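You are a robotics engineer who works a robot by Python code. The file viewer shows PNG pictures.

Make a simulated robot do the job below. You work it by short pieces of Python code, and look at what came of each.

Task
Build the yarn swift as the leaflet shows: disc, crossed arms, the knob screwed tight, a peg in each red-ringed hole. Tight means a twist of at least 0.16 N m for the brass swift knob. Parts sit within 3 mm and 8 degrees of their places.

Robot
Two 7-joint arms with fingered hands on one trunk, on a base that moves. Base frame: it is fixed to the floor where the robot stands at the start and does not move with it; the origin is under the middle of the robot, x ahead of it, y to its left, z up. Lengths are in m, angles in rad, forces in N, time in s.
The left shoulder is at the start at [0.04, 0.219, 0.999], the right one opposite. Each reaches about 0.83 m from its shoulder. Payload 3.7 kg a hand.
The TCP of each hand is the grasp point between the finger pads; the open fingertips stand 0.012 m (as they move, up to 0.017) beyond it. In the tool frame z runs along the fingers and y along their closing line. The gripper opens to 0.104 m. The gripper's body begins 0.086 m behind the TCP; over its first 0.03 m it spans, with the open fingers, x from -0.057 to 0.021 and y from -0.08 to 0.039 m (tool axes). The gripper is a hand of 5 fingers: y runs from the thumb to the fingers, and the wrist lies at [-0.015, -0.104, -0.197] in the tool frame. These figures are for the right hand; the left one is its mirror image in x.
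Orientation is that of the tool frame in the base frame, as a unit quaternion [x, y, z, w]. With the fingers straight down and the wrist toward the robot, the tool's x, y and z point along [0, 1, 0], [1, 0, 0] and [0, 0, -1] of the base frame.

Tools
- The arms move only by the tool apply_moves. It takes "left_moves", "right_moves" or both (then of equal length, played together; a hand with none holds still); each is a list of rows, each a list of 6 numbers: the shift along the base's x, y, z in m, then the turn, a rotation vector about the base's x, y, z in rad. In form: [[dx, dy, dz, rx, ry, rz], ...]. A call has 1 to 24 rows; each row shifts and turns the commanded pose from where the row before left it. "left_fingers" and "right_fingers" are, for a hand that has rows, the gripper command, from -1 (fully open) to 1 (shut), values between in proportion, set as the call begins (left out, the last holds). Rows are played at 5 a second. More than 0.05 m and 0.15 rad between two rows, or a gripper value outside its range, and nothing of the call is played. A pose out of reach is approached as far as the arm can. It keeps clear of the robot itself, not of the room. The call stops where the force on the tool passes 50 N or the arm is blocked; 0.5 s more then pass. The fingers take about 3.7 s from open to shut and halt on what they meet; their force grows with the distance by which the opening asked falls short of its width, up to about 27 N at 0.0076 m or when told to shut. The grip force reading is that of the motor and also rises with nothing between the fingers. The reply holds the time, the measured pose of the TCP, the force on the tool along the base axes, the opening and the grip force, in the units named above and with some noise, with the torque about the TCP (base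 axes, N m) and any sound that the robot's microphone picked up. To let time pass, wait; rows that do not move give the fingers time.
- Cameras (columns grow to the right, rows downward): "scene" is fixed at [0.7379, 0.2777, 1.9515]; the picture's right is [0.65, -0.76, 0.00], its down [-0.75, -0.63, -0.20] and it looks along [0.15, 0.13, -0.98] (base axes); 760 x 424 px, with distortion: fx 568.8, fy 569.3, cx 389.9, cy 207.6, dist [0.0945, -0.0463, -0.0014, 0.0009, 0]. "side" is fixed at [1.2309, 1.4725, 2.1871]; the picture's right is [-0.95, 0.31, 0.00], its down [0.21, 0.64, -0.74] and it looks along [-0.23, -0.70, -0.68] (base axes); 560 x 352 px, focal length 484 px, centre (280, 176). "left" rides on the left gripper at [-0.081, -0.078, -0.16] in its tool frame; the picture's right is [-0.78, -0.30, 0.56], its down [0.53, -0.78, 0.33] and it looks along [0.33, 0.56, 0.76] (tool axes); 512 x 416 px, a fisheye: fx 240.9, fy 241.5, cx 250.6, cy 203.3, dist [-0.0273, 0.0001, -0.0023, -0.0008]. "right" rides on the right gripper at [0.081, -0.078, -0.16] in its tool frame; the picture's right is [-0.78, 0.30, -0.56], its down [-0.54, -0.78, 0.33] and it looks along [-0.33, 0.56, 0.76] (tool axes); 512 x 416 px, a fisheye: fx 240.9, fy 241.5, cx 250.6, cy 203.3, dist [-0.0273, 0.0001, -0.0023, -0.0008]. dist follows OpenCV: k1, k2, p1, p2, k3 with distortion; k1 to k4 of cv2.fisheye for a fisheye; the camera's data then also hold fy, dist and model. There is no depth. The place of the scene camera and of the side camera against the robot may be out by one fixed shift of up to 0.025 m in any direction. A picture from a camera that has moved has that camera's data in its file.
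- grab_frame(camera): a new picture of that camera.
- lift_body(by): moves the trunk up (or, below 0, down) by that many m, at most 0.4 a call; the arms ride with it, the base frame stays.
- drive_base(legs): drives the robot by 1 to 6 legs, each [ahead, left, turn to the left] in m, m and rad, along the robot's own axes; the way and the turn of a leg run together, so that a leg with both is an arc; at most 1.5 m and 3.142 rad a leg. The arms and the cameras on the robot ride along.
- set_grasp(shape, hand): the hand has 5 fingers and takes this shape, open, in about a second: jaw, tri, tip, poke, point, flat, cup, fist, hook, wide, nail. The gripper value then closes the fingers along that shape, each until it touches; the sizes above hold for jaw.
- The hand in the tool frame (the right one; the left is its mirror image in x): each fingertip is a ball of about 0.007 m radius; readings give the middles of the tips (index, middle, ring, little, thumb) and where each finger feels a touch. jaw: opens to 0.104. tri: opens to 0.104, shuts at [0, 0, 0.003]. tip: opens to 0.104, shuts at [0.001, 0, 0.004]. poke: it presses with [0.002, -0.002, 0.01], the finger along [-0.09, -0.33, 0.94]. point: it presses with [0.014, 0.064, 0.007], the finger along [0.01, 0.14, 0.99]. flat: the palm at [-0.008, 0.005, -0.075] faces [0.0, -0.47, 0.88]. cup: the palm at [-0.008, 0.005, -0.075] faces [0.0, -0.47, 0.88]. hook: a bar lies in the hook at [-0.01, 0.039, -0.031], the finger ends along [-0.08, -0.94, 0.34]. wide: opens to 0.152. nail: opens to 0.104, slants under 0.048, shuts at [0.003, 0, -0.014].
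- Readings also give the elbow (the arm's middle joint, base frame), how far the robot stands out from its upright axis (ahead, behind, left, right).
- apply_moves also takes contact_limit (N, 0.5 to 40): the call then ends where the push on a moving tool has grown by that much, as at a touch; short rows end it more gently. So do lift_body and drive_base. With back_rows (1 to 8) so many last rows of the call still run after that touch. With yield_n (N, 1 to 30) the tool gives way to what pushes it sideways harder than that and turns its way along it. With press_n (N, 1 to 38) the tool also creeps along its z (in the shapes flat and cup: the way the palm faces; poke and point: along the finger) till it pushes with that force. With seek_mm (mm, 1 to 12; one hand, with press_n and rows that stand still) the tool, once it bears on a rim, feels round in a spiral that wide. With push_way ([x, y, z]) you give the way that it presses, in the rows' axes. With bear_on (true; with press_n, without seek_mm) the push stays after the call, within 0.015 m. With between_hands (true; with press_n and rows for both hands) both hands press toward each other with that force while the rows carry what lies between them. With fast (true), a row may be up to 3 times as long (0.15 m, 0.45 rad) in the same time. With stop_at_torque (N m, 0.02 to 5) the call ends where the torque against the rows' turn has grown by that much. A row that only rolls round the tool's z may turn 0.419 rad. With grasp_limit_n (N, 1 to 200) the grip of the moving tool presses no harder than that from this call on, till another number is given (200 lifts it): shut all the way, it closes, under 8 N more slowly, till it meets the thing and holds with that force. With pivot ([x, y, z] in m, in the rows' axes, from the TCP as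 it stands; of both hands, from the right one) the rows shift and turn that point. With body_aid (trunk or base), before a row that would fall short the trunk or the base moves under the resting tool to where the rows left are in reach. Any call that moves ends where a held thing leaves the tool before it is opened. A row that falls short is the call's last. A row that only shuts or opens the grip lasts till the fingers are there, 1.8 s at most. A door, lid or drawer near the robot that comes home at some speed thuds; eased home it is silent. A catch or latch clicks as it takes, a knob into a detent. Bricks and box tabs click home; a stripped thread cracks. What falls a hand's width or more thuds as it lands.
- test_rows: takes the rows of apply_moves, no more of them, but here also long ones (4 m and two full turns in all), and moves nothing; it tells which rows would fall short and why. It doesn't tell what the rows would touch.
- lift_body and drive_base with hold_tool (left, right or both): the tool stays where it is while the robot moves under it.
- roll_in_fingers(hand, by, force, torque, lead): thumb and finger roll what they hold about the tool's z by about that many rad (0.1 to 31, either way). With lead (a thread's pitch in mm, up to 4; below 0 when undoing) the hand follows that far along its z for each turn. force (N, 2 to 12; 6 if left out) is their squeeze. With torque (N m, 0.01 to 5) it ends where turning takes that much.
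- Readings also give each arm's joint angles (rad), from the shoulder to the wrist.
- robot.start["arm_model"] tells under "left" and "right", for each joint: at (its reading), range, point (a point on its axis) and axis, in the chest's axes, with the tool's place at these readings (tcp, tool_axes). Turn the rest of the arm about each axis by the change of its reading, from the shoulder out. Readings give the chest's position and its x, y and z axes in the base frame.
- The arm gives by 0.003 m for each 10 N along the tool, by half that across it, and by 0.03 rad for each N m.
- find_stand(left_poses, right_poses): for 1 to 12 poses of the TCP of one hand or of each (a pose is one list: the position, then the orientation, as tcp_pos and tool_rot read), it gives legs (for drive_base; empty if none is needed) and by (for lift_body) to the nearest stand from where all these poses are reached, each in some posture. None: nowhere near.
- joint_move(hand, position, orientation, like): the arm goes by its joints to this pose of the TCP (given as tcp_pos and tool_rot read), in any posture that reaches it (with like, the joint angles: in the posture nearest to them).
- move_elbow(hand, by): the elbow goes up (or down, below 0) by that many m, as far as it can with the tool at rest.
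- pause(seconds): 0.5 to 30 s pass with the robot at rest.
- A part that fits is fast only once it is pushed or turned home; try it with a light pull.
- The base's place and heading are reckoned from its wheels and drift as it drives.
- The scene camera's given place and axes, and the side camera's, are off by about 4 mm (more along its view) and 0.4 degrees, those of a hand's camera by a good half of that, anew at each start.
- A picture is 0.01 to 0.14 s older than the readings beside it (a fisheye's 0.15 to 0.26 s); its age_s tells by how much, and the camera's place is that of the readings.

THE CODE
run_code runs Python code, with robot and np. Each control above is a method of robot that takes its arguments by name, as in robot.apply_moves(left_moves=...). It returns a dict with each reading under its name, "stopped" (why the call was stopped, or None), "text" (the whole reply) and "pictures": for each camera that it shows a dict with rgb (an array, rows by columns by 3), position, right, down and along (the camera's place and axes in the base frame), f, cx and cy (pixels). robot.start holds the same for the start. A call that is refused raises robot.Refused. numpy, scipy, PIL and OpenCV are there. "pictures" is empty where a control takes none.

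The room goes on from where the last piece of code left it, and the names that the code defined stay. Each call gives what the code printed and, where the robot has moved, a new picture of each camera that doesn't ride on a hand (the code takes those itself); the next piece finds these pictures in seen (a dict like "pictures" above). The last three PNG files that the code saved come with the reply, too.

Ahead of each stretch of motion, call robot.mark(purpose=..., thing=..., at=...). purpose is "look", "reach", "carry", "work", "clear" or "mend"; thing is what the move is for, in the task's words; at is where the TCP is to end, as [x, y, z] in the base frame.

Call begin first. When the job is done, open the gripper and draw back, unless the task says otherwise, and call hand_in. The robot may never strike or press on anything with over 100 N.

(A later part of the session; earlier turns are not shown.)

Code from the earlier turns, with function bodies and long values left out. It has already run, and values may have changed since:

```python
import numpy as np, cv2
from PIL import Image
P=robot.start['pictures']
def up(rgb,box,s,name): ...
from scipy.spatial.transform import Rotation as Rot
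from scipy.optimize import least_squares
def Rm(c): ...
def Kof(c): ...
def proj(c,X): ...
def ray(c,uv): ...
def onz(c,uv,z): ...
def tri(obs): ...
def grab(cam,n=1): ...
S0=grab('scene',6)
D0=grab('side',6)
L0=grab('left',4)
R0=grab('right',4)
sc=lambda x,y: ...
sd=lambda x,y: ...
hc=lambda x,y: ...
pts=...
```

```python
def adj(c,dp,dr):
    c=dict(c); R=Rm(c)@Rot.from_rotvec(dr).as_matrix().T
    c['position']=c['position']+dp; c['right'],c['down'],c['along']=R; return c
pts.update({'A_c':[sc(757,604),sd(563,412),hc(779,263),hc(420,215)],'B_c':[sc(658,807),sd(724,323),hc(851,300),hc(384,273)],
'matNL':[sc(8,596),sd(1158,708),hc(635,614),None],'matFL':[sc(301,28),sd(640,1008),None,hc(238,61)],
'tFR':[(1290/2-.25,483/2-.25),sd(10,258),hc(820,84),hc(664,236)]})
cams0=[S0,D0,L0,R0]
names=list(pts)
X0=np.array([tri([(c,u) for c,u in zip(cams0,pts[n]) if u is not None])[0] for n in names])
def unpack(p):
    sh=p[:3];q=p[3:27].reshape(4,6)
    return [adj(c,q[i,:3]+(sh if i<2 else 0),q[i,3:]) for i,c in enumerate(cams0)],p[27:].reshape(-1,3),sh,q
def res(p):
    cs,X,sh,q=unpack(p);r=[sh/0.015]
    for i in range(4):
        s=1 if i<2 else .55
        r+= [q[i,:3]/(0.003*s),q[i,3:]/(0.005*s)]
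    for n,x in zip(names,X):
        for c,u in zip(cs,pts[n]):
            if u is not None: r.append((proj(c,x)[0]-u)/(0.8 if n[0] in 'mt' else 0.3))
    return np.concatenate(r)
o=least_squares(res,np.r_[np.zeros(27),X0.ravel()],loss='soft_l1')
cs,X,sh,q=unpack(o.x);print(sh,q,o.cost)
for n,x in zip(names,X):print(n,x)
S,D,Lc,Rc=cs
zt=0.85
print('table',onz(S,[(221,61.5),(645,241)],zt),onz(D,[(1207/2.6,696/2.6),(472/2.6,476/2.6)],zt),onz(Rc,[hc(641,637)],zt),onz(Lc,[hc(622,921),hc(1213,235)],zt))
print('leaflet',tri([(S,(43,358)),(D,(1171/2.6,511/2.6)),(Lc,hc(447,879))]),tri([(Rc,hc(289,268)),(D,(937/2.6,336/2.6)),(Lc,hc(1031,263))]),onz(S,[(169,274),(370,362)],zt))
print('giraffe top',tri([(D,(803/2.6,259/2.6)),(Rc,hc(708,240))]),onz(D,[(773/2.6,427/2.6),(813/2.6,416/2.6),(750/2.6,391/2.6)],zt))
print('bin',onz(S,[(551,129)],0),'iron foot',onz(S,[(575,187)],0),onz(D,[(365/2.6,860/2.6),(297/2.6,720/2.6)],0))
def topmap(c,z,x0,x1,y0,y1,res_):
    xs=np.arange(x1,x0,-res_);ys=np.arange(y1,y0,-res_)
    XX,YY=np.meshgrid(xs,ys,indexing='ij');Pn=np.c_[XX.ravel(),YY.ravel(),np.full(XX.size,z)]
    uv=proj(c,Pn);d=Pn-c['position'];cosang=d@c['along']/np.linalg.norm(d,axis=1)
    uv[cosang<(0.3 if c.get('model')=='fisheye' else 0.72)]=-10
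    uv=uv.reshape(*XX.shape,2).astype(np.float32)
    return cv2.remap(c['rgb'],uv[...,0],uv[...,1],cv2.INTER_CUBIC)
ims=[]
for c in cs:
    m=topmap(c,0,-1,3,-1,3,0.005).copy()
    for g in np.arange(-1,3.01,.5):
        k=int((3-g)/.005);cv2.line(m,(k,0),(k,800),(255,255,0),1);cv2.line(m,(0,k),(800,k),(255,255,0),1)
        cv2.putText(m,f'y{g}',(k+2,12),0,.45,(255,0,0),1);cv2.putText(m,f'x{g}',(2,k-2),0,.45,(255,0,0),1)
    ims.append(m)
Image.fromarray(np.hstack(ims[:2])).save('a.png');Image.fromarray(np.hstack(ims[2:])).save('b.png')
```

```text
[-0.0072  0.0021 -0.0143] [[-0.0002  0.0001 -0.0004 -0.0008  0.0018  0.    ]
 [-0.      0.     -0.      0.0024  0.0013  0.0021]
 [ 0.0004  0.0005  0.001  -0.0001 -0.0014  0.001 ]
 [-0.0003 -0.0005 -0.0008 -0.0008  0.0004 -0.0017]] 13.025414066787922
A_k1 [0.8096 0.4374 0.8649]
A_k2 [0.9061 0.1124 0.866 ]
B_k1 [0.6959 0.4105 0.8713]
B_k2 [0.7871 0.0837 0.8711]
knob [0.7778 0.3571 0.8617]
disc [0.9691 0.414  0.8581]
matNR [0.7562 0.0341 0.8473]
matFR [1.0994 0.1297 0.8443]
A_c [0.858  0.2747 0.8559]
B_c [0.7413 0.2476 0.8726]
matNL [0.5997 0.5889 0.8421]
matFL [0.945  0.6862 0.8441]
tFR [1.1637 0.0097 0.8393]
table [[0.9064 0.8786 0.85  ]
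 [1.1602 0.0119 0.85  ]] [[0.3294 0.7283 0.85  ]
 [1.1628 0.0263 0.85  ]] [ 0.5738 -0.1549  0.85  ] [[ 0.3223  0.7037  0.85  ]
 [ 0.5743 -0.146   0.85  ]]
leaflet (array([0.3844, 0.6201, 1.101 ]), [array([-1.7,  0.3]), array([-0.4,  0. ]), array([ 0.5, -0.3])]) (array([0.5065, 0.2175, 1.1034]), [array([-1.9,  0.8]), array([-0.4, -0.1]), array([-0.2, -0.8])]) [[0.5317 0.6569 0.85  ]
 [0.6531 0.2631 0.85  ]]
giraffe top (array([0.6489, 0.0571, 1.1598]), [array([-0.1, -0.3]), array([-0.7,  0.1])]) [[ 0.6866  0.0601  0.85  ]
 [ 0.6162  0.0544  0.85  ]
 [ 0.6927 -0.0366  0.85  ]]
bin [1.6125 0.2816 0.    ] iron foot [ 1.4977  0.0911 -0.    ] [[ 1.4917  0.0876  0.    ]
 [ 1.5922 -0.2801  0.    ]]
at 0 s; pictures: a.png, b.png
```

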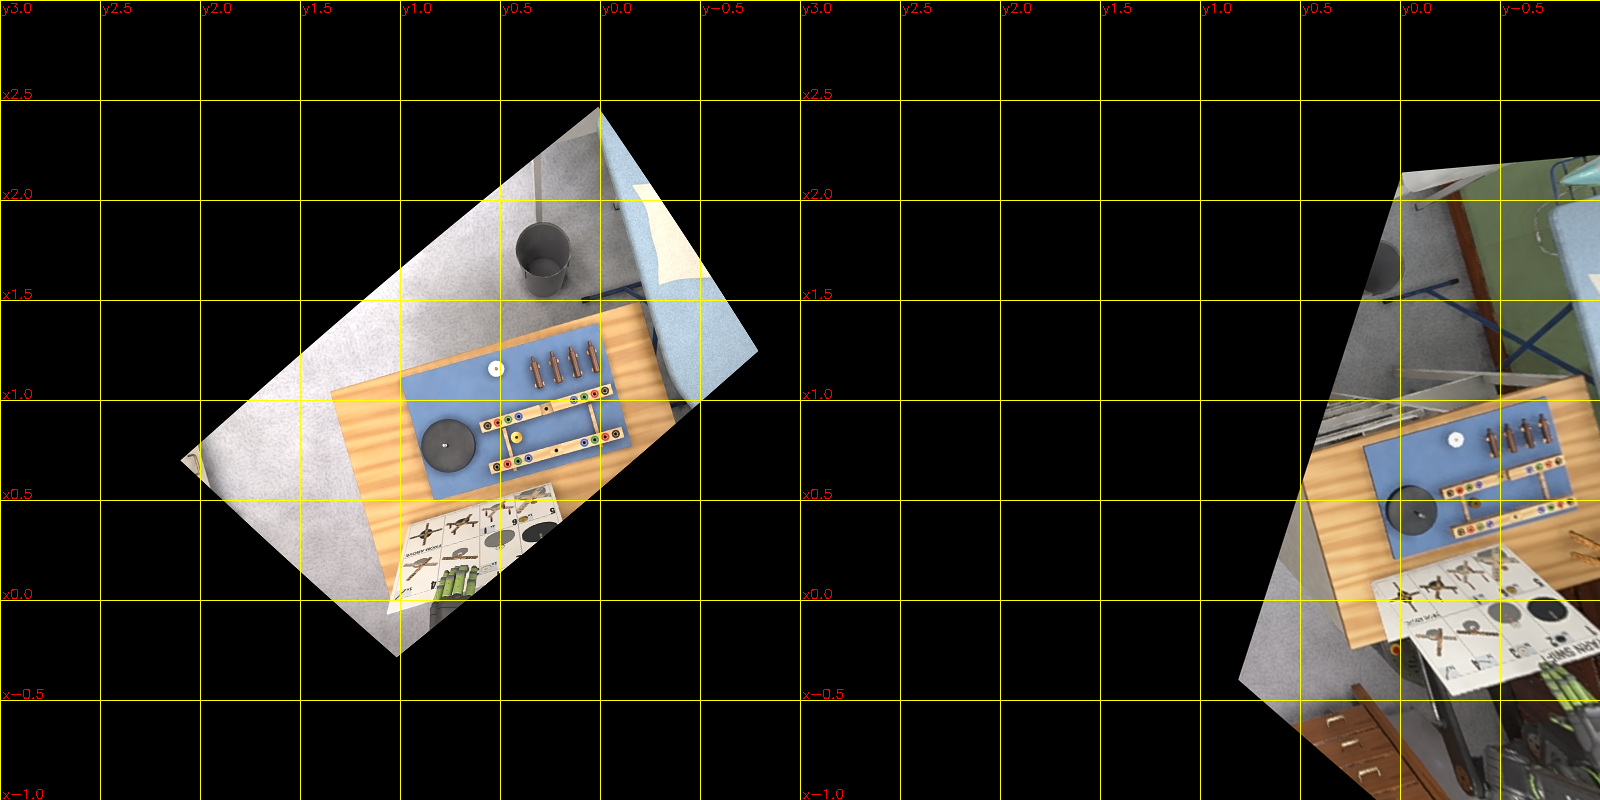

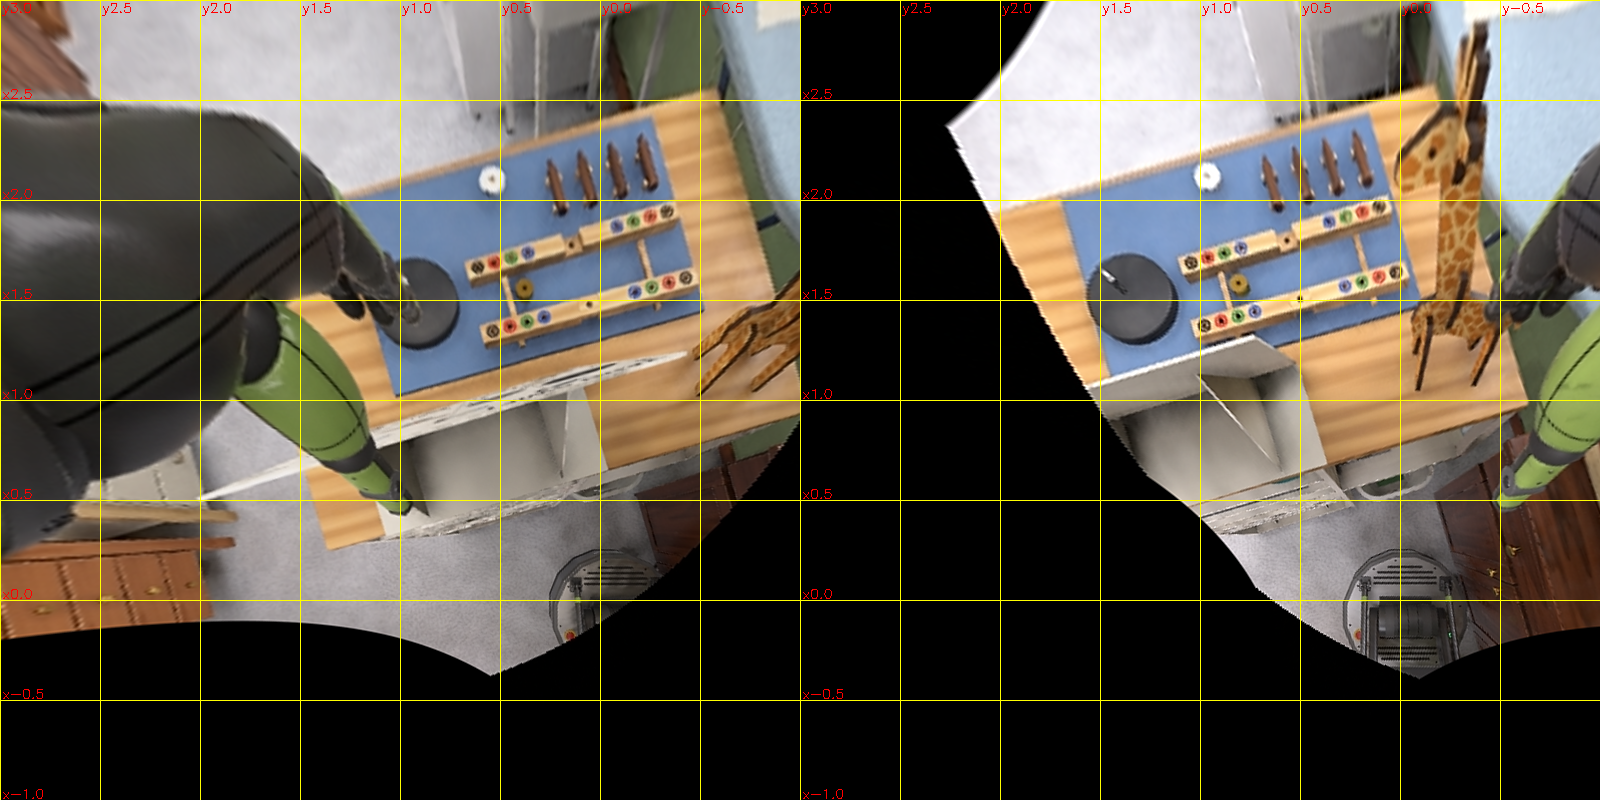

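```python
a0=np.radians(16.2);U=np.array([np.cos(a0),np.sin(a0),0]);V=np.array([-np.sin(a0),np.cos(a0),0]);Z=np.array([0,0,1.])
RM=np.array([U,V,Z]).T
uv_=lambda X:np.array(X)@RM
print('desk foot',uv_(onz(D,[(1283/2.6,673/2.6),(1266/2.6,660/2.6),(1455/2.6,765/2.6)],0)))
for z in(.72,.76,.8,.85,.9):print('desk top',z,uv_(onz(D,[(1371/2.6,386/2.6),(1455/2.6,432/2.6)],z)),'dresser',uv_(onz(D,[(1306/2.6,151/2.6),(820/2.6,342/2.6)],z))[:,:2].ravel())
print('button',tri([(Lc,hc(1148,887)),(Rc,hc(147,905))]))
for z in (0.05,0.1,.2):print(z,onz(Rc,[hc(123,870),hc(160,795),hc(250,770),hc(340,815),hc(392,900)],z)[:,:2].ravel())
print('cab',uv_(onz(Lc,[hc(497,930),hc(489,895),hc(424,810),hc(326,490),hc(315,470)],0)))
print('bin rim',uv_(onz(S,[(575,100),(537,100)],0.28)))
AM=robot.start['arm_model']
def fk(h,q,full=False):
    m=AM[h];R=np.eye(3);t=np.zeros(3);ps=[];ax=[]
    for i in range(7):
        a=np.array(m['axis'][i]);a/=np.linalg.norm(a);p=np.array(m['point'][i]);th=q[i]-m['at'][i]
        ps.append(R@p+t);ax.append(R@a)
        K=np.array([[0,-a[2],a[1]],[a[2],0,-a[0]],[-a[1],a[0],0]]);Ri=np.eye(3)+np.sin(th)*K+(1-np.cos(th))*K@K
        t=t+R@(p-Ri@p);R=R@Ri
    T=R@np.array(m['tcp'])+t;RT=R@np.array(m['tool_axes']).T
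    return (T,RT,np.array(ps),np.array(ax)) if full else (T,RT)
def ik(h,p,R,q0,it=80):
    rg=np.array(AM[h]['range']);q=np.array(q0,float);mid=rg.mean(1);hw=(rg[:,1]-rg[:,0])/2
    for k in range(it):
        T,RT,ps,ax=fk(h,q,True)
        e=np.r_[p-T,0.3*Rot.from_matrix(R@RT.T).as_rotvec()]
        J=np.r_[np.cross(ax,T-ps).T,0.3*ax.T]
        Ji=J.T@np.linalg.inv(J@J.T+1e-4*np.eye(6))
        dq=Ji@e
        if k<it-10: dq+=(np.eye(7)-Ji@J)@(-0.3*((q-mid)/hw)**5)
        dq*=min(1,0.4/np.abs(dq).max());q=np.clip(q+dq,rg[:,0],rg[:,1])
    return q,np.linalg.norm(e),np.min(np.minimum(q-rg[:,0],rg[:,1]-q)),ps[3]
for h in('left','right'):print(fk(h,np.zeros(7),True))
up(D0['rgb'],(400,60,560,352),4,'a.png')
```

```text
desk foot [[-0.3501  0.3585  0.    ]
 [-0.3487  0.315   0.    ]
 [-0.4458  0.7026  0.    ]]
desk top 0.72 [[-0.3829  0.2655  0.72  ]
 [-0.394   0.4259  0.72  ]] dresser [-1.0105 -0.3504  0.3699 -0.4016]
desk top 0.76 [[-0.3286  0.2878  0.76  ]
 [-0.3395  0.4438  0.76  ]] dresser [-0.939  -0.3111  0.4034 -0.361 ]
desk top 0.8 [[-0.2744  0.31    0.8   ]
 [-0.285   0.4617  0.8   ]] dresser [-0.8675 -0.2719  0.4369 -0.3203]
desk top 0.85 [[-0.2066  0.3379  0.85  ]
 [-0.2168  0.484   0.85  ]] dresser [-0.7781 -0.2229  0.4788 -0.2695]
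desk top 0.9 [[-0.1389  0.3657  0.9   ]
 [-0.1486  0.5063  0.9   ]] dresser [-0.6887 -0.1738  0.5206 -0.2187]
button (array([-0.0707,  0.1903,  0.2695]), [array([-0., -0.]), array([-0.,  0.])])
0.05 [-0.1141  0.2758  0.0888  0.2555  0.2423  0.1069  0.2485 -0.0965  0.1177 -0.2639]
0.1 [-0.096   0.2695  0.0989  0.25    0.2464  0.1072  0.2524 -0.0882  0.1266 -0.249 ]
0.2 [-0.0598  0.2569  0.1191  0.239   0.2545  0.1078  0.26   -0.0716  0.1446 -0.2192]
cab [[0.7929 1.6725 0.    ]
 [0.9049 1.6293 0.    ]
 [1.2979 1.7484 0.    ]
 [3.1917 1.7428 0.    ]
 [3.477  1.8064 0.    ]]
bin rim [[ 1.6193 -0.1765  0.28  ]
 [ 1.5739 -0.0717  0.28  ]]
(array([ 0.0045,  0.2038, -0.8295]), array([[ 0.0001,  0.7993, -0.601 ],
       [ 1.    ,  0.0011,  0.0017],
       [ 0.002 , -0.6009, -0.7993]]), array([[ 0.0389,  0.1486,  0.0009],
       [ 0.039 ,  0.2171,  0.001 ],
       [ 0.039 ,  0.2173, -0.0941],
       [ 0.0592,  0.2178, -0.3162],
       [ 0.0394,  0.218 , -0.4099],
       [ 0.0396,  0.2183, -0.609 ],
       [ 0.0397,  0.2185, -0.6641]]), array([[ 0.    , -1.    , -0.002 ],
       [ 1.    ,  0.    ,  0.001 ],
       [-0.001 , -0.002 ,  1.    ],
       [-0.0001, -1.    , -0.002 ],
       [-0.001 , -0.002 ,  1.    ],
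       [-0.0002, -1.    , -0.002 ],
       [-0.0011, -0.002 ,  1.    ]]))
(array([ 0.0044, -0.2044, -0.8303]), array([[-0.    ,  0.7992, -0.601 ],
       [ 1.    ,  0.0014,  0.0018],
       [ 0.0023, -0.601 , -0.7992]]), array([[ 0.0389, -0.1526,  0.0003],
       [ 0.0389, -0.2211,  0.0001],
       [ 0.039 , -0.221 , -0.0951],
       [ 0.0593, -0.2204, -0.3171],
       [ 0.0393, -0.2203, -0.4107],
       [ 0.0395, -0.2199, -0.6099],
       [ 0.0396, -0.2198, -0.6649]]), array([[ 0.    , -1.    , -0.002 ],
       [-1.    , -0.    , -0.001 ],
       [ 0.001 ,  0.0021, -1.    ],
       [-0.0001, -1.    , -0.0021],
       [ 0.0009,  0.0021, -1.    ],
       [-0.    , -1.    , -0.0022],
       [ 0.001 ,  0.0022, -1.    ]]))
at 0 s; pictures: a.png
```

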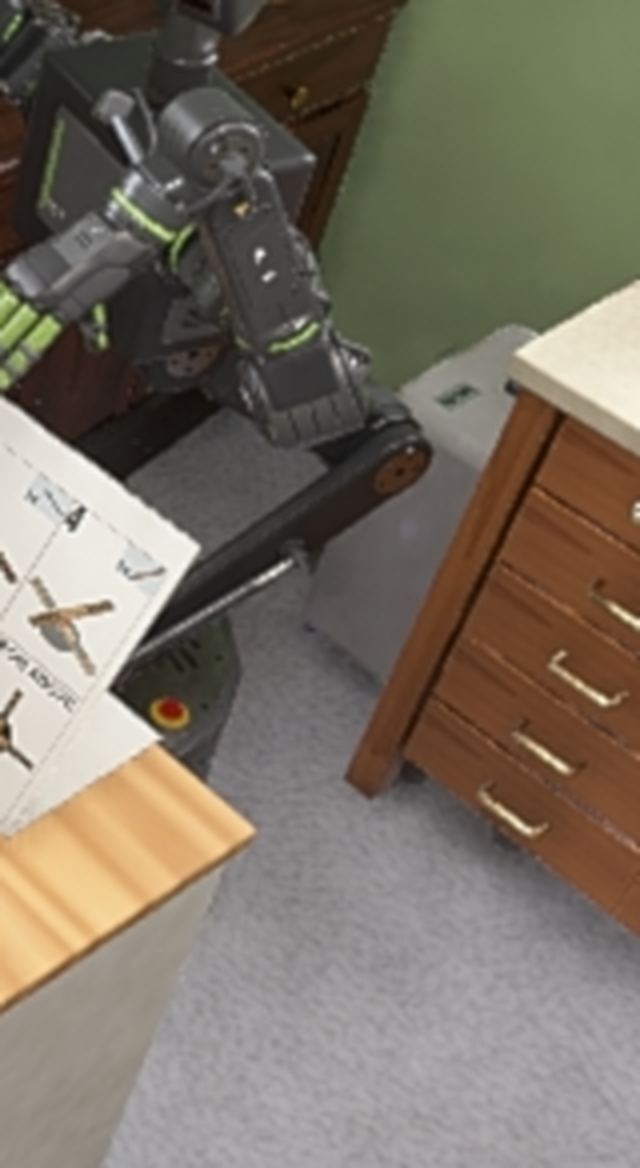

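```python
Rz=lambda d:Rot.from_euler('z',d,degrees=True).as_matrix()
Ry=lambda d:Rot.from_euler('y',d,degrees=True).as_matrix()
Rx=lambda d:Rot.from_euler('x',d,degrees=True).as_matrix()
RD=np.array([[0,1,0],[1,0,0],[0,0,-1.]]).T
def simpath(h,poses,q):
    out=[];p0,R0_=fk(h,q)
    for name,p,R in poses:
        rv=Rot.from_matrix(R@R0_.T).as_rotvec();n=int(max(np.linalg.norm(p-p0)/.06,np.linalg.norm(rv)/.2))+1;we=0
        for k in range(1,n+1):
            q,e,mg,el=ik(h,p0+(p-p0)*k/n,Rot.from_rotvec(rv*k/n).as_matrix()@R0_,q,it=16);we=max(we,e)
        out.append((name,round(we,3),round(mg,2),np.round(q,2),np.round(el,2)));p0,R0_=p,R
    return out
print(uv_(onz(S,[sc(252,427)],0.865)),uv_(onz(S,[sc(806,500),sc(866,356),sc(1089,628),sc(1147,480)],0.862)))
for us,vs,hz in[(1.45,0.25,1.2),(1.45,.25,1.1)]:
    L=lambda u,v,z:np.array([us-u,vs-v,z-hz])
    print('---',us,vs,hz)
    rp=[('disc',L(1.046,.127,.86),Rz(30)@RD),('discP',L(.878,.317,.88),Rz(30)@RD),('A',L(.9,.06,.86),RD),('AP',L(.86,.34,.89),Rz(40)@RD),('knob',L(.846,.126,.86),Rz(40)@RD),('knobP',L(.878,.317,.9),Rz(40)@RD)]
    for o_ in simpath('right',rp,AM['right']['at']):print(*o_)
    lp=[('B',L(.781,0,.865),RD),('BP',L(.855,.29,.89),Rz(-50)@RD)]
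    for ph in(15,):
      for v,(hu,hv),yw in[(.03,(.78,.42),-50),(-.03,(.78,.22),-50),(-.09,(.98,.42),-70),(-.15,(.98,.22),-70)]:
        lp+=[('peg',L(1.0,v,.865),Ry(ph)@Rz(90)@RD),('pegP',L(hu,hv,.95),Rz(yw)@Ry(ph-90)@Rz(90)@RD)]
    for o_ in simpath('left',lp,AM['left']['at']):print(*o_)
```

```text
[0.8755 0.3138 0.865 ] [[ 0.9623  0.0222  0.862 ]
 [ 1.0493  0.0231  0.862 ]
 [ 0.9604 -0.1417  0.862 ]
 [ 1.0475 -0.1413  0.862 ]]
--- 1.45 0.25 1.2
disc 0.0 0.43 [ 1.48  0.03 -1.96  1.75 -2.44  1.09 -1.6 ] [ 0.35 -0.21 -0.04]
discP 0.0 0.62 [ 1.5   0.5  -1.88  1.49 -2.06  0.7  -2.38] [ 0.33 -0.36 -0.02]
A 0.01 0.0 [ 1.36 -0.4  -1.85  0.72 -2.22  1.11 -1.74] [ 0.32 -0.08 -0.07]
AP 0.0 0.12 [ 1.52  0.53 -1.86  1.38 -1.72  0.62 -2.89] [ 0.32 -0.36 -0.02]
knob 0.0 0.2 [ 1.38 -0.11 -1.8   0.78 -1.77  0.67 -2.81] [ 0.35 -0.17 -0.06]
knobP 0.0 0.27 [ 1.55  0.52 -1.88  1.47 -1.82  0.64 -2.73] [ 0.32 -0.36 -0.01]
B 0.0 0.99 [ 1.22  0.59 -1.38  1.07  0.96 -0.87  0.62] [ 0.3   0.38 -0.09]
BP 0.0 0.59 [ 1.19  0.19 -1.28  1.11  1.16 -0.94 -0.02] [ 0.33  0.26 -0.11]
peg 0.0 0.19 [ 1.53  0.43 -1.99  1.47  1.45 -1.81  2.53] [ 0.33  0.33 -0.02]
pegP 0.0 0.13 [ 0.76 -0.27 -0.82  0.9  -0.77 -0.65  2.61] [ 0.26  0.12 -0.21]
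peg 0.019 0.04 [ 0.56 -0.32  0.23  1.51 -1.18 -1.96  0.95] [ 0.22  0.12 -0.24]
pegP 0.0 0.43 [ 0.47  0.03 -0.4   1.42 -0.17 -0.52  1.79] [ 0.2   0.22 -0.27]
peg 0.02 0.08 [ 0.58 -0.2   0.3   1.52 -1.11 -1.92  0.87] [ 0.23  0.16 -0.25]
pegP 0.0 0.35 [ 0.22 -0.05 -0.82  1.77 -0.36 -0.66  1.89] [ 0.12  0.19 -0.3 ]
peg 0.06 0.13 [ 0.6  -0.08  0.36  1.49 -1.02 -1.88  0.82] [ 0.23  0.2  -0.25]
pegP 0.0 0.43 [-0.02  0.25 -0.32  2.08  0.46 -0.62  1.21] [ 0.05  0.29 -0.31]
--- 1.45 0.25 1.1
disc 0.0 0.46 [ 1.74  0.06 -1.87  1.85 -2.17  1.12 -1.64] [ 0.35 -0.22  0.05]
discP 0.0 0.53 [ 1.67  0.54 -1.79  1.57 -1.87  0.86 -2.48] [ 0.32 -0.37  0.02]
A 0.0 0.04 [ 1.59 -0.36 -1.8   0.88 -2.05  1.23 -1.75] [ 0.33 -0.09  0.  ]
AP 0.0 0.08 [ 1.63  0.58 -1.71  1.45 -1.64  0.84 -2.92] [ 0.32 -0.38  0.01]
knob 0.0 0.24 [ 1.55 -0.05 -1.72  0.93 -1.72  0.83 -2.76] [ 0.35 -0.18 -0.01]
knobP 0.0 0.2 [ 1.66  0.56 -1.71  1.53 -1.7   0.86 -2.8 ] [ 0.32 -0.37  0.02]
B 0.0 0.98 [ 1.41  0.65 -1.41  1.18  1.07 -1.03  0.62] [ 0.3   0.39 -0.04]
BP 0.0 0.63 [ 1.38  0.22 -1.29  1.19  1.28 -1.08  0.05] [ 0.35  0.27 -0.05]
peg 0.0 0.19 [ 1.86  0.43 -2.13  1.57  1.71 -1.82  2.5 ] [0.33 0.33 0.07]
pegP 0.0 0.22 [ 0.94 -0.18 -0.95  1.13 -0.4  -0.89  2.45] [ 0.29  0.14 -0.17]
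peg 0.23 0.0 [ 0.75 -0.4   0.31  1.61 -1.42 -2.01  0.69] [ 0.25  0.1  -0.2 ]
pegP 0.009 0.46 [ 0.6   0.06 -0.41  1.6  -0.06 -0.8   1.74] [ 0.23  0.23 -0.25]
peg 0.078 0.06 [ 1.72  0.78 -1.92  1.62  1.38 -1.95  2.27] [0.28 0.43 0.03]
pegP 0.0 0.47 [ 0.6   0.07 -1.03  1.95 -0.23 -1.05  2.14] [ 0.23  0.22 -0.25]
peg 0.021 0.1 [ 1.74  0.9  -1.95  1.59  1.3  -1.9   2.12] [0.25 0.45 0.03]
pegP 0.0 0.24 [ 0.5   0.74 -0.8   2.28  0.13 -0.79  2.18] [ 0.17  0.42 -0.21]
at 0 s; pictures: none, as the robot has not moved
```

```python
W=lambda u,v,z:RM@np.array([u,v,z])
robot.mark(purpose='reach',thing='disc (drive round to the work side of the table)',at=list(W(1.01,-0.07,1.38)))
r=robot.lift_body(by=0.21);print(r['text'])
def twist(dx,dy,th):
    if abs(th)<1e-6:return [float(dx),float(dy),0.]
    Vm=np.array([[np.sin(th),-(1-np.cos(th))],[1-np.cos(th),np.sin(th)]])/th
    a=np.linalg.solve(Vm,[dx,dy]);return [float(a[0]),float(a[1]),float(th)]
p1=W(0.135,0.13,0)
r=robot.drive_base(legs=[twist(p1[0],p1[1],a0),[0,0.49,0]]);print(r['text'])
print(uv_([*r['robot x, y, heading'][:2],0]))
L1=grab('left');R1=grab('right')
Image.fromarray(np.hstack([L1['rgb'],R1['rgb']])).resize((1792,728),Image.LANCZOS).save('a.png')
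```

```text
t: 3.1
left_tcp_pos: [0.4384, 0.4277, 1.3703]
left_tool_rot: [0.707, 0.708, -0.002, 0.0]
left_wrist_force: [-0.5, 1.0, 1.5]
left_wrist_torque: [0.02, -0.02, 0.01]
left_grip_width: 0.1037
left_grip_force: 0.0
left_shape: jaw
left_fingertips: [[-0.0059, 0.058, 0.0031], [0.0106, 0.0588, 0.004], [0.0279, 0.06, -0.0006], [0.0429, 0.0567, -0.0188], [-0.0002, -0.0588, 0.0017]]
left_joint angles: [2.112, 0.998, -0.997, 1.276, 1.36, -2.014, 0.213]
left_elbow: [0.1953, 0.4771, 1.3118]
right_tcp_pos: [0.4248, 0.0347, 1.3722]
right_tool_rot: [0.708, 0.707, -0.001, -0.001]
right_wrist_force: [0.8, -0.1, -0.2]
right_wrist_torque: [0.01, -0.02, -0.01]
right_grip_width: 0.1038
right_grip_force: 0.0
right_shape: jaw
right_fingertips: [[0.0055, 0.0581, 0.0029], [-0.0111, 0.058, 0.0045], [-0.0274, 0.0584, 0.0001], [-0.043, 0.056, -0.019], [0.0008, -0.0593, 0.0021]]
right_joint angles: [2.286, 0.101, -1.257, 1.276, -1.597, 1.899, -1.96]
right_elbow: [0.2747, -0.2321, 1.4235]
trunk travel left (down, up): [-0.446, 0.026]
robot x, y, heading: [-0.0001, -0.0019, -0.001]
stands out: [0.515, 0.31, 0.551, 0.301]
chest position: [0.0012, 0.0016, 1.2075]
chest axes: [[1.0, 0.0, -0.002], [0.0, 1.0, -0.0021], [0.002, 0.0021, 1.0]]
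t: 8.2
left_tcp_pos: [0.277, 1.151, 1.3694]
left_tool_rot: [0.609, 0.793, -0.001, 0.001]
left_wrist_force: [0.1, 0.6, 0.5]
left_wrist_torque: [0.0, 0.02, -0.02]
left_grip_width: 0.1037
left_grip_force: 0.0
left_shape: jaw
left_fingertips: [[-0.0059, 0.058, 0.0031], [0.0106, 0.0588, 0.004], [0.0279, 0.06, -0.0006], [0.0429, 0.0567, -0.0188], [-0.0002, -0.0588, 0.0017]]
left_joint angles: [2.112, 0.998, -0.997, 1.274, 1.358, -2.014, 0.213]
left_elbow: [0.03, 1.1332, 1.315]
right_tcp_pos: [0.3654, 0.768, 1.3721]
right_tool_rot: [0.61, 0.792, -0.002, 0.001]
right_wrist_force: [1.0, 0.2, -0.4]
right_wrist_torque: [0.0, 0.0, 0.02]
right_grip_width: 0.1038
right_grip_force: 0.1
right_shape: jaw
right_fingertips: [[0.0055, 0.0581, 0.0029], [-0.0111, 0.058, 0.0045], [-0.0274, 0.0584, 0.0001], [-0.043, 0.056, -0.019], [0.0008, -0.0593, 0.0021]]
right_joint angles: [2.286, 0.101, -1.257, 1.274, -1.597, 1.899, -1.962]
right_elbow: [0.2902, 0.4724, 1.419]
trunk travel left (down, up): [-0.445, 0.026]
robot x, y, heading: [-0.0402, 0.6218, 0.26]
stands out: [0.515, 0.31, 0.551, 0.301]
chest position: [-0.0351, 0.6277, 1.2076]
chest axes: [[0.9667, 0.256, -0.0021], [-0.256, 0.9667, -0.0025], [0.0014, 0.0029, 1.0]]
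[0.1349 0.6083 0.    ]
at 8 s; pictures: scene, side, a.png
```

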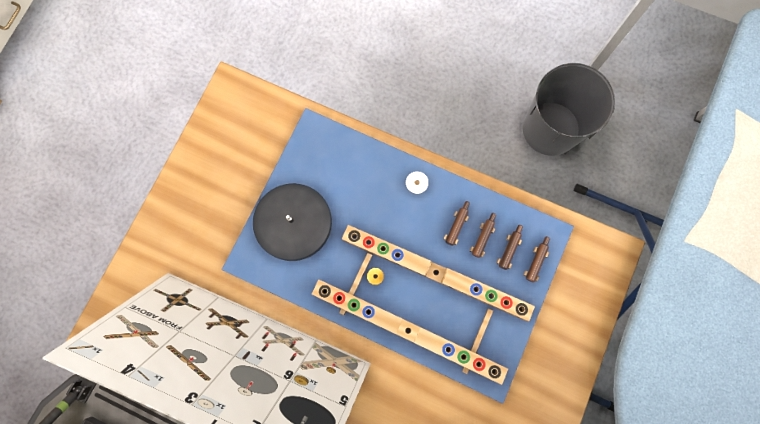

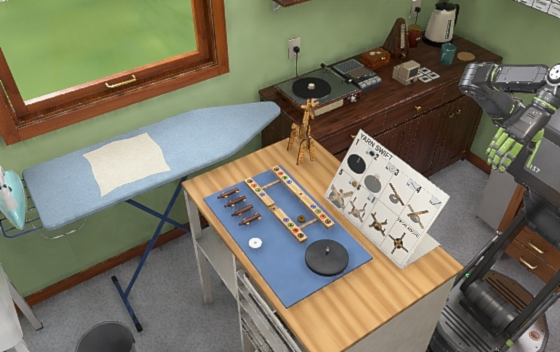

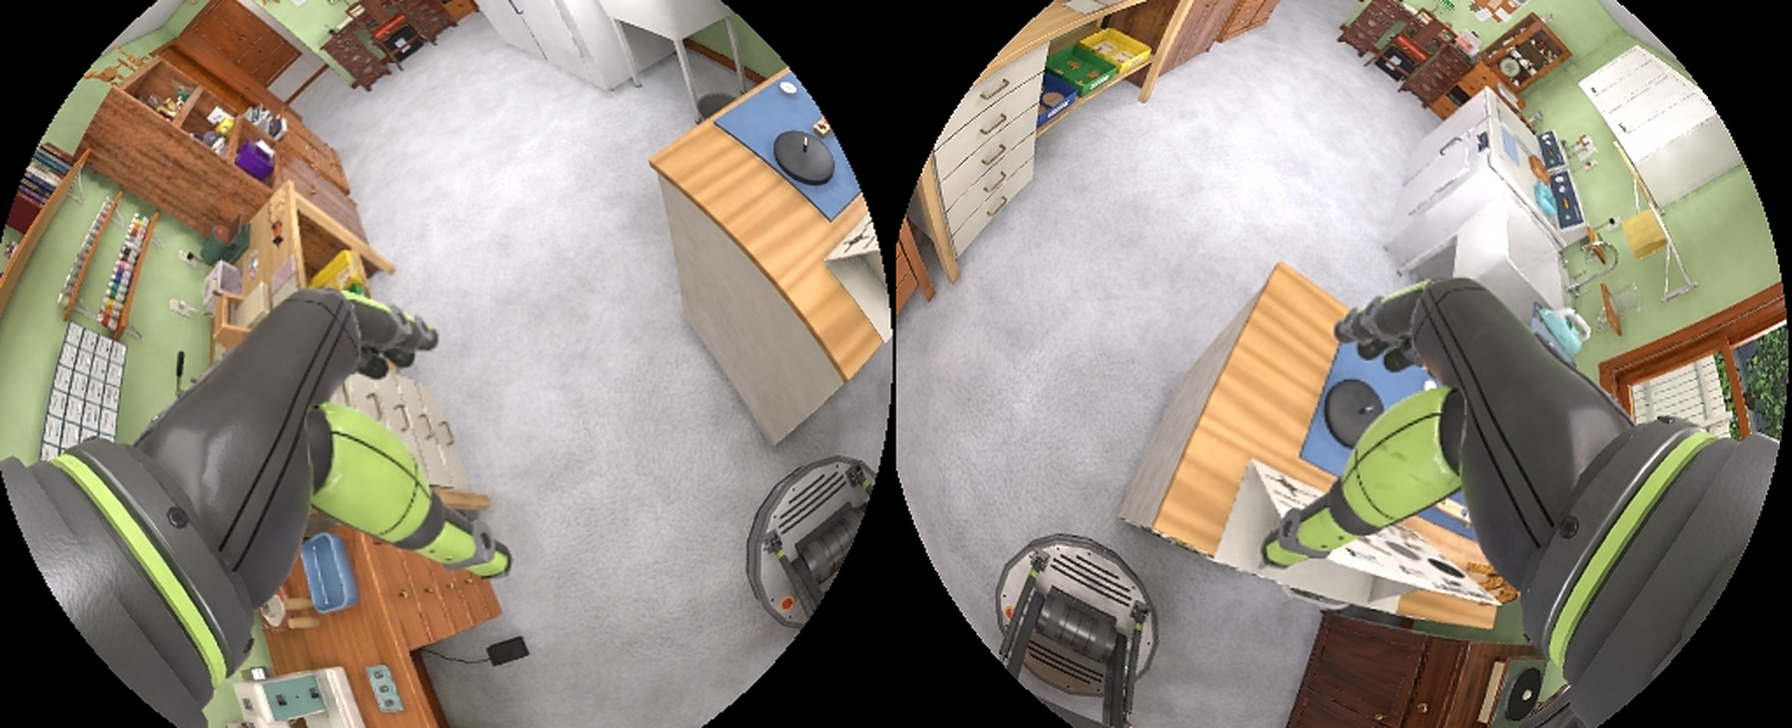

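```python
print(uv_(onz(L1,[(650/1.75,161/1.75),(846/1.75,377/1.75)],0.842)),uv_(onz(R1,[((1280-896)/1.75,263/1.75),((1155-896)/1.75,527/1.75)],0.842)))
S0b=grab('scene',8);D0b=grab('side',8)
def relleg(cur,goal):
    d=np.array(goal[:2])-cur[:2];c,s=np.cos(cur[2]),np.sin(cur[2]);th=(goal[2]-cur[2]+np.pi)%(2*np.pi)-np.pi
    return twist(c*d[0]+s*d[1],-s*d[0]+c*d[1],th)
def G(u,v,hd):return np.r_[W(u,v,0)[:2],a0+np.radians(hd)]
cur=np.array(r['robot x, y, heading'])
wp=[cur,G(0.57,1.05,-90),G(1.08,1.05,-90),G(1.51,0.62,-180)]
legs=[relleg(a,b) for a,b in zip(wp,wp[1:])];print(legs)
r=robot.drive_base(legs=legs);print(r['stopped'],r['robot x, y, heading'],uv_([*r['robot x, y, heading'][:2],0]))
L2=grab('left',3);R2=grab('right',3)
up(L2['rgb'],(0,0,512,416),2.5,'a.png');up(R2['rgb'],(0,0,512,416),2.5,'b.png')
```

```text
[[1.1087 0.6055 0.842 ]
 [0.5138 0.6022 0.842 ]] [[1.1095 0.6029 0.842 ]
 [0.5122 0.5992 0.842 ]]
[[-0.012932383950664338, 0.6864156672599241, -1.5480529879718152], [8.326672684688674e-17, 0.51, 0.0], [2.5288174154953986e-17, 0.6754424205218056, -1.5707963267948963]]
None [1.2935, 1.0347, -2.828] [1.5308 0.6327 0.    ]
at 20 s; pictures: scene, side, a.png, b.png
```

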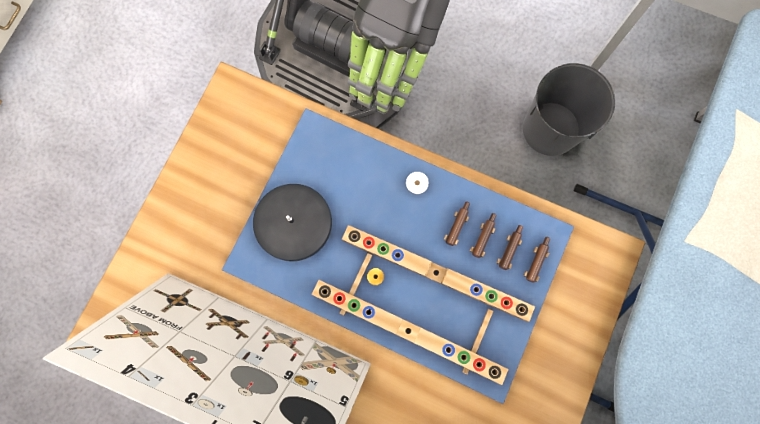

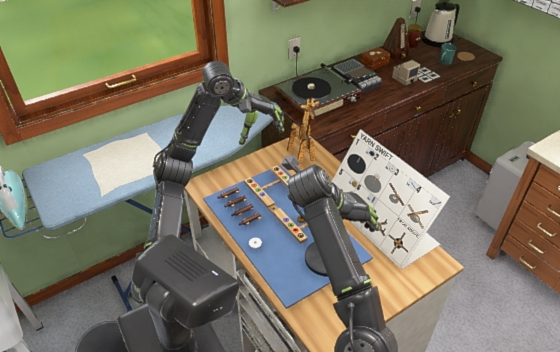

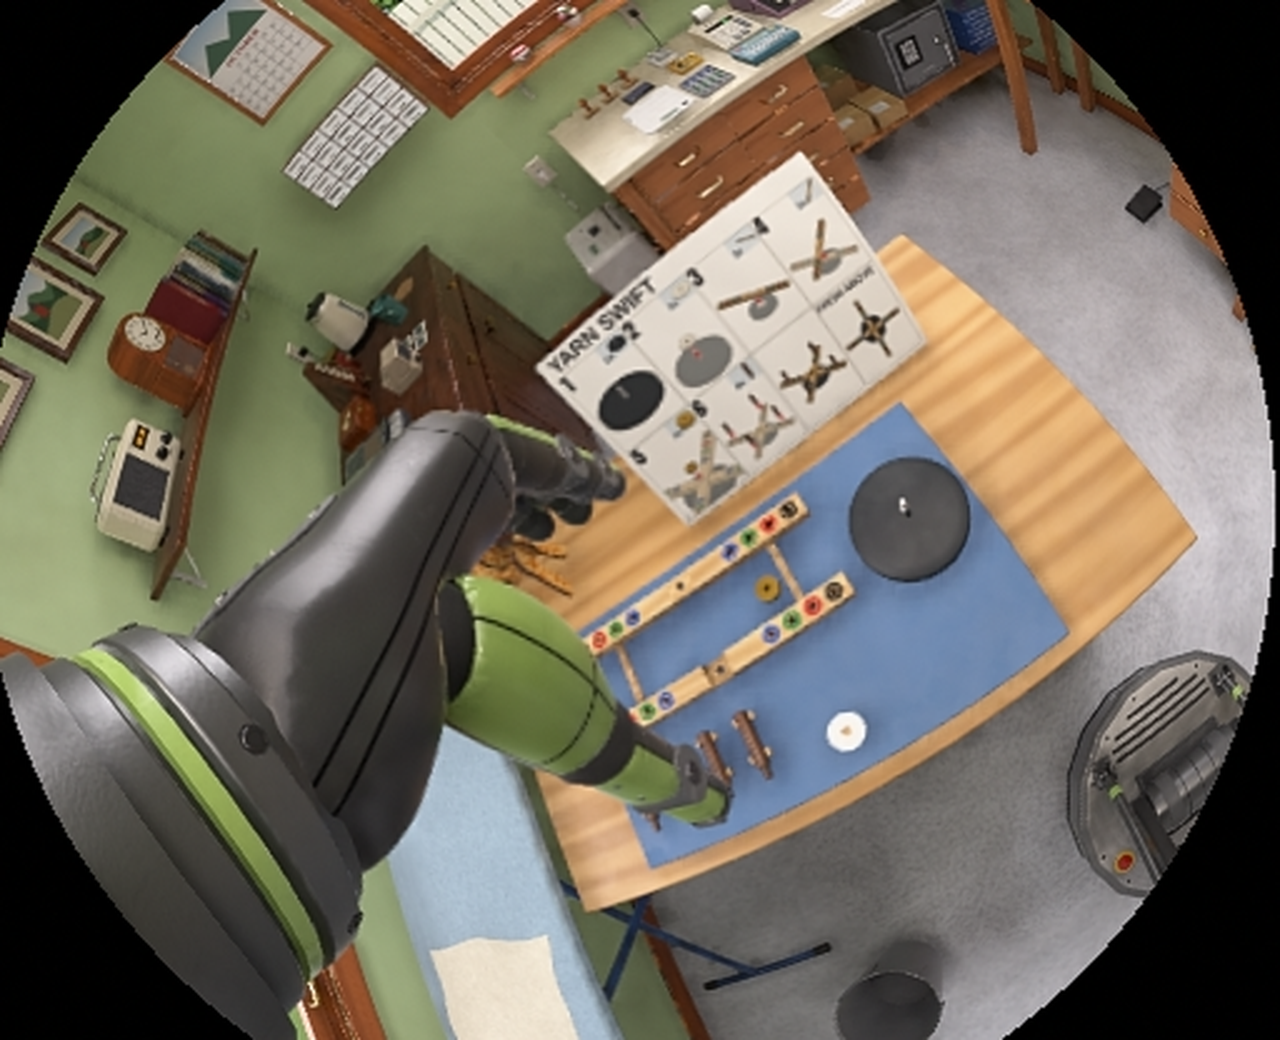

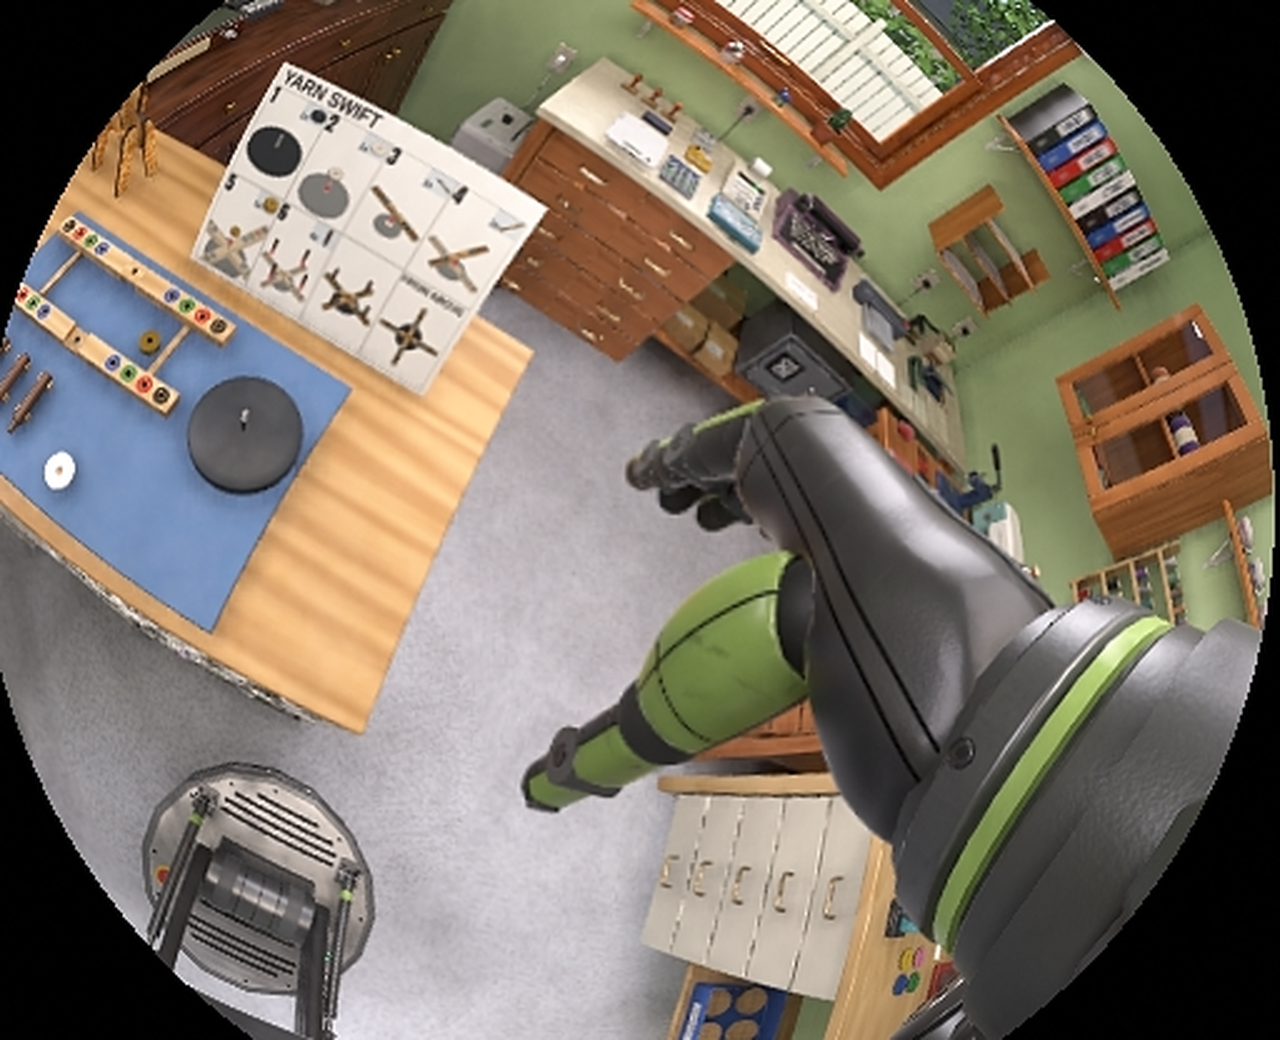

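```python
for n,a,b in[('A_k1',hc(835,592),hc(162,396)),('B_k1',hc(789,510),hc(219,324)),('disc',hc(846,731),hc(60,470)),('knob',hc(767,588),hc(149,340)),('A_c',hc(720,670),hc(76,338)),('matFL',hc(1069,634),hc(212,632)),('matNL',hc(900,402),hc(352,388))]:
    x,e=tri([(L2,a),(R2,b)]);print(n,uv_(x),uv_(x)-uv_(X[names.index(n)]),e)
for us,vs,hz in[(1.45,0.36,1.21),(1.43,.42,1.21)]:
    L=lambda u,v,z:np.array([us-u,vs-v,z-hz])
    print('---',us,vs,hz)
    rp=[('disc',L(1.046,.127,.86),Rz(35)@RD),('discP',L(.878,.317,.88),Rz(35)@RD),('knob',L(.846,.126,.86),Rz(30)@RD),('knobP',L(.878,.317,.9),Rz(30)@RD)]
    for o_ in simpath('right',rp,AM['right']['at']):print(*o_)
    lp=[('disc',L(1.046,.127,.86),Rz(-10)@RD),('discP',L(.878,.317,.88),Rz(-10)@RD),('A',L(.9,-.01,.86),RD),('AP',L(.9,.29,.89),Rz(35)@RD),('B',L(.781,0,.865),RD),('BP',L(.855,.29,.89),Rz(-55)@RD),('knob',L(.846,.126,.86),Rz(-30)@RD),('knobP',L(.878,.317,.9),Rz(60)@RD),('knobP',L(.878,.317,.9),Rz(-110)@RD),('knobP',L(.878,.317,.9),Rz(0)@RD)]
    for ph in(15,):
      for v,(hu,hv),yw in[(.023,(.78,.42),-60),(-.03,(.78,.22),-60),(-.09,(.98,.42),-80),(-.14,(.98,.22),-80)]:
        lp+=[('peg',L(.98,v,.865),Ry(ph)@Rz(90)@RD),('pegP',L(hu,hv,.95),Rz(yw)@Ry(ph-90)@Rz(90)@RD)]
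    for o_ in simpath('left',lp,AM['left']['at']):print(*o_)
g=lambda c:cv2.cvtColor(c['rgb'],cv2.COLOR_RGB2GRAY).astype(np.float32)
for i in range(5):
    c=grab('scene');print(cv2.phaseCorrelate(g(S0)[160:410,230:600],g(c)[160:410,230:600]))
print(cv2.phaseCorrelate(g(S0)[160:410,380:600],g(S0b)[160:410,380:600]))
```

```text
A_k1 [0.9593 0.1822 0.8569] [ 0.0598 -0.012  -0.008 ] [array([-0.3, -0.5]), array([-0.3,  0.5])]
B_k1 [0.8439 0.1781 0.874 ] [ 0.0611 -0.022   0.0027] [array([-0.3, -0.5]), array([-0.4,  0.5])]
disc [1.1121 0.1273 0.847 ] [ 0.066   0.0001 -0.0111] [array([-0.2, -0.5]), array([-0.3,  0.4])]
knob [0.9141 0.1089 0.859 ] [ 0.0675 -0.017  -0.0027] [array([-0.1, -0.2]), array([-0.1,  0.1])]
A_c [0.9786 0.0128 0.8561] [ 0.078  -0.0117  0.0001] [array([-0.1, -0.3]), array([-0.2,  0.2])]
matFL [1.1392 0.4035 0.8355] [ 0.0403  0.0082 -0.0087] [array([-0.4, -1.1]), array([-0.6,  0.9])]
matNL [0.7839 0.3719 0.8452] [ 0.0437 -0.0263  0.0031] [array([-0.2, -0.3]), array([-0.2,  0.2])]
--- 1.45 0.36 1.21
disc 0.0 0.13 [ 1.39 -0.27 -1.91  1.35 -2.35  1.01 -1.79] [ 0.33 -0.12 -0.06]
discP 0.0 0.6 [ 1.48  0.2  -1.89  1.29 -2.02  0.69 -2.38] [ 0.35 -0.27 -0.03]
knob 0.184 0.0 [ 1.28 -0.4  -1.83  0.25 -1.83  0.71 -2.68] [ 0.3  -0.08 -0.1 ]
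knobP 0.0 0.6 [ 1.51  0.2  -1.87  1.33 -2.07  0.78 -2.25] [ 0.35 -0.27 -0.02]
disc 0.0 0.3 [ 0.96  1.19 -1.48  2.21  0.5  -0.98  1.14] [ 0.15  0.5  -0.07]
discP 0.0 0.79 [ 1.11  0.39 -1.34  1.5   0.62 -1.19  0.98] [ 0.31  0.32 -0.13]
A 0.0 0.97 [ 0.92  1.07 -1.17  1.54  0.93 -0.82  0.6 ] [ 0.18  0.49 -0.09]
AP 0.0 0.28 [ 1.13  0.27 -1.35  1.49  0.5  -1.73  1.7 ] [ 0.32  0.28 -0.13]
B 0.0 0.85 [ 1.15  0.69 -1.23  0.88  1.14 -0.78  0.23] [ 0.28  0.4  -0.1 ]
BP 0.0 0.84 [ 1.12  0.43 -1.17  1.2   1.32 -0.98 -0.34] [ 0.31  0.33 -0.12]
knob 0.0 1.12 [ 0.98  0.72 -1.08  1.28  1.19 -0.87 -0.08] [ 0.25  0.41 -0.13]
knobP 0.0 0.14 [ 1.21  0.01 -1.34  1.07  0.56 -1.87  1.97] [ 0.34  0.2  -0.11]
knobP 0.0 0.49 [ 1.27  0.09 -1.13  0.53  1.72 -1.5  -1.58] [ 0.34  0.23 -0.08]
knobP 0.0 0.64 [ 1.09  0.34 -1.25  1.51  0.54 -1.37  1.1 ] [ 0.31  0.31 -0.13]
peg 0.0 0.18 [ 1.41  0.69 -1.81  1.4   1.18 -1.82  2.25] [ 0.29  0.4  -0.05]
pegP 0.0 0.45 [ 0.63  0.05 -0.68  1.22 -0.18 -0.42  2.02] [ 0.24  0.22 -0.25]
peg 0.017 0.0 [ 0.99  0.75 -1.13  1.38  0.69 -2.01  1.93] [ 0.25  0.42 -0.13]
pegP 0.0 0.96 [ 0.63  0.56 -0.74  1.37  0.45 -0.23  1.77] [ 0.21  0.37 -0.21]
peg 0.0 0.11 [ 1.05  0.86 -1.23  1.31  0.76 -1.89  1.85] [ 0.23  0.45 -0.1 ]
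pegP 0.0 0.6 [ 0.34  0.43 -0.84  1.91  0.14 -0.47  1.83] [ 0.15  0.34 -0.27]
peg 0.0 0.2 [ 1.05  0.91 -1.22  1.22  0.74 -1.8   1.74] [ 0.22  0.46 -0.1 ]
pegP 0.0 0.59 [ 0.37  1.07 -0.88  1.92  0.55  0.02  1.82] [ 0.11  0.49 -0.15]
--- 1.43 0.42 1.21
disc 0.038 0.0 [ 1.29 -0.4  -1.84  1.12 -2.37  1.06 -1.89] [ 0.31 -0.08 -0.08]
discP 0.0 0.46 [ 1.46  0.06 -1.87  1.23 -2.08  0.75 -2.27] [ 0.35 -0.22 -0.04]
knob 0.281 0.0 [ 1.28 -0.4  -1.88  0.34 -1.93  0.77 -2.47] [ 0.3  -0.08 -0.1 ]
knobP 0.177 0.46 [ 1.5   0.05 -1.86  1.27 -2.11  0.83 -2.15] [ 0.36 -0.22 -0.03]
disc 0.0 0.3 [ 0.95  1.4  -1.51  2.22  0.54 -0.79  1.06] [ 0.1   0.53 -0.04]
discP 0.0 0.84 [ 1.07  0.58 -1.31  1.66  0.65 -1.16  0.95] [ 0.28  0.38 -0.13]
A 0.0 1.02 [ 0.88  1.19 -1.15  1.5   1.09 -0.72  0.42] [ 0.15  0.51 -0.08]
AP 0.0 0.27 [ 1.08  0.46 -1.32  1.68  0.5  -1.73  1.68] [ 0.3   0.34 -0.13]
B 0.0 0.83 [ 1.12  0.79 -1.2   0.87  1.26 -0.76  0.06] [ 0.26  0.43 -0.09]
BP 0.0 1.01 [ 1.07  0.61 -1.13  1.34  1.38 -0.99 -0.39] [ 0.28  0.38 -0.12]
knob 0.0 1.15 [ 0.93  0.86 -1.03  1.32  1.3  -0.86 -0.21] [ 0.22  0.45 -0.12]
knobP 0.0 0.09 [ 1.18  0.22 -1.35  1.35  0.6  -1.92  2.01] [ 0.33  0.27 -0.11]
knobP 0.0 0.51 [ 1.22  0.33 -1.16  0.83  1.78 -1.5  -1.52] [ 0.33  0.3  -0.1 ]
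knobP 0.0 0.65 [ 1.03  0.53 -1.21  1.69  0.56 -1.36  1.07] [ 0.29  0.36 -0.14]
peg 0.0 0.19 [ 1.34  0.86 -1.72  1.48  1.07 -1.82  2.15] [ 0.26  0.44 -0.05]
pegP 0.0 0.62 [ 0.56  0.22 -0.67  1.42 -0.03 -0.44  1.95] [ 0.22  0.27 -0.26]
peg 0.0 0.06 [ 0.95  0.9  -1.11  1.42  0.71 -1.95  1.86] [ 0.22  0.45 -0.11]
pegP 0.0 1.1 [ 0.62  0.74 -0.79  1.42  0.62 -0.14  1.73] [ 0.19  0.42 -0.19]
peg 0.0 0.19 [ 0.98  0.97 -1.14  1.31  0.72 -1.82  1.74] [ 0.2   0.47 -0.1 ]
pegP 0.0 0.49 [ 0.26  0.63 -0.77  2.03  0.22 -0.39  1.82] [ 0.12  0.39 -0.25]
peg 0.0 0.27 [ 0.94  0.99 -1.05  1.18  0.66 -1.74  1.6 ] [ 0.2   0.47 -0.1 ]
pegP 0.0 0.61 [ 0.36  1.26 -0.94  1.9   0.6   0.22  1.86] [ 0.09  0.51 -0.1 ]
((0.6898934365244997, 0.3268548774211837), 0.9430800001627604)
((0.6876096572801202, 0.32634927296356864), 0.945942966796875)
((0.6882733092504054, 0.32343789019083147), 0.9442138392740885)
((0.679641495060423, 0.32934037334524646), 0.9456552550455729)
((0.6944329674029177, 0.32599348840130915), 0.9451231551106771)
((0.5061661145422676, 0.012709338920600999), 0.9883465799458822)
at 20 s; pictures: none, as the robot has not moved
```

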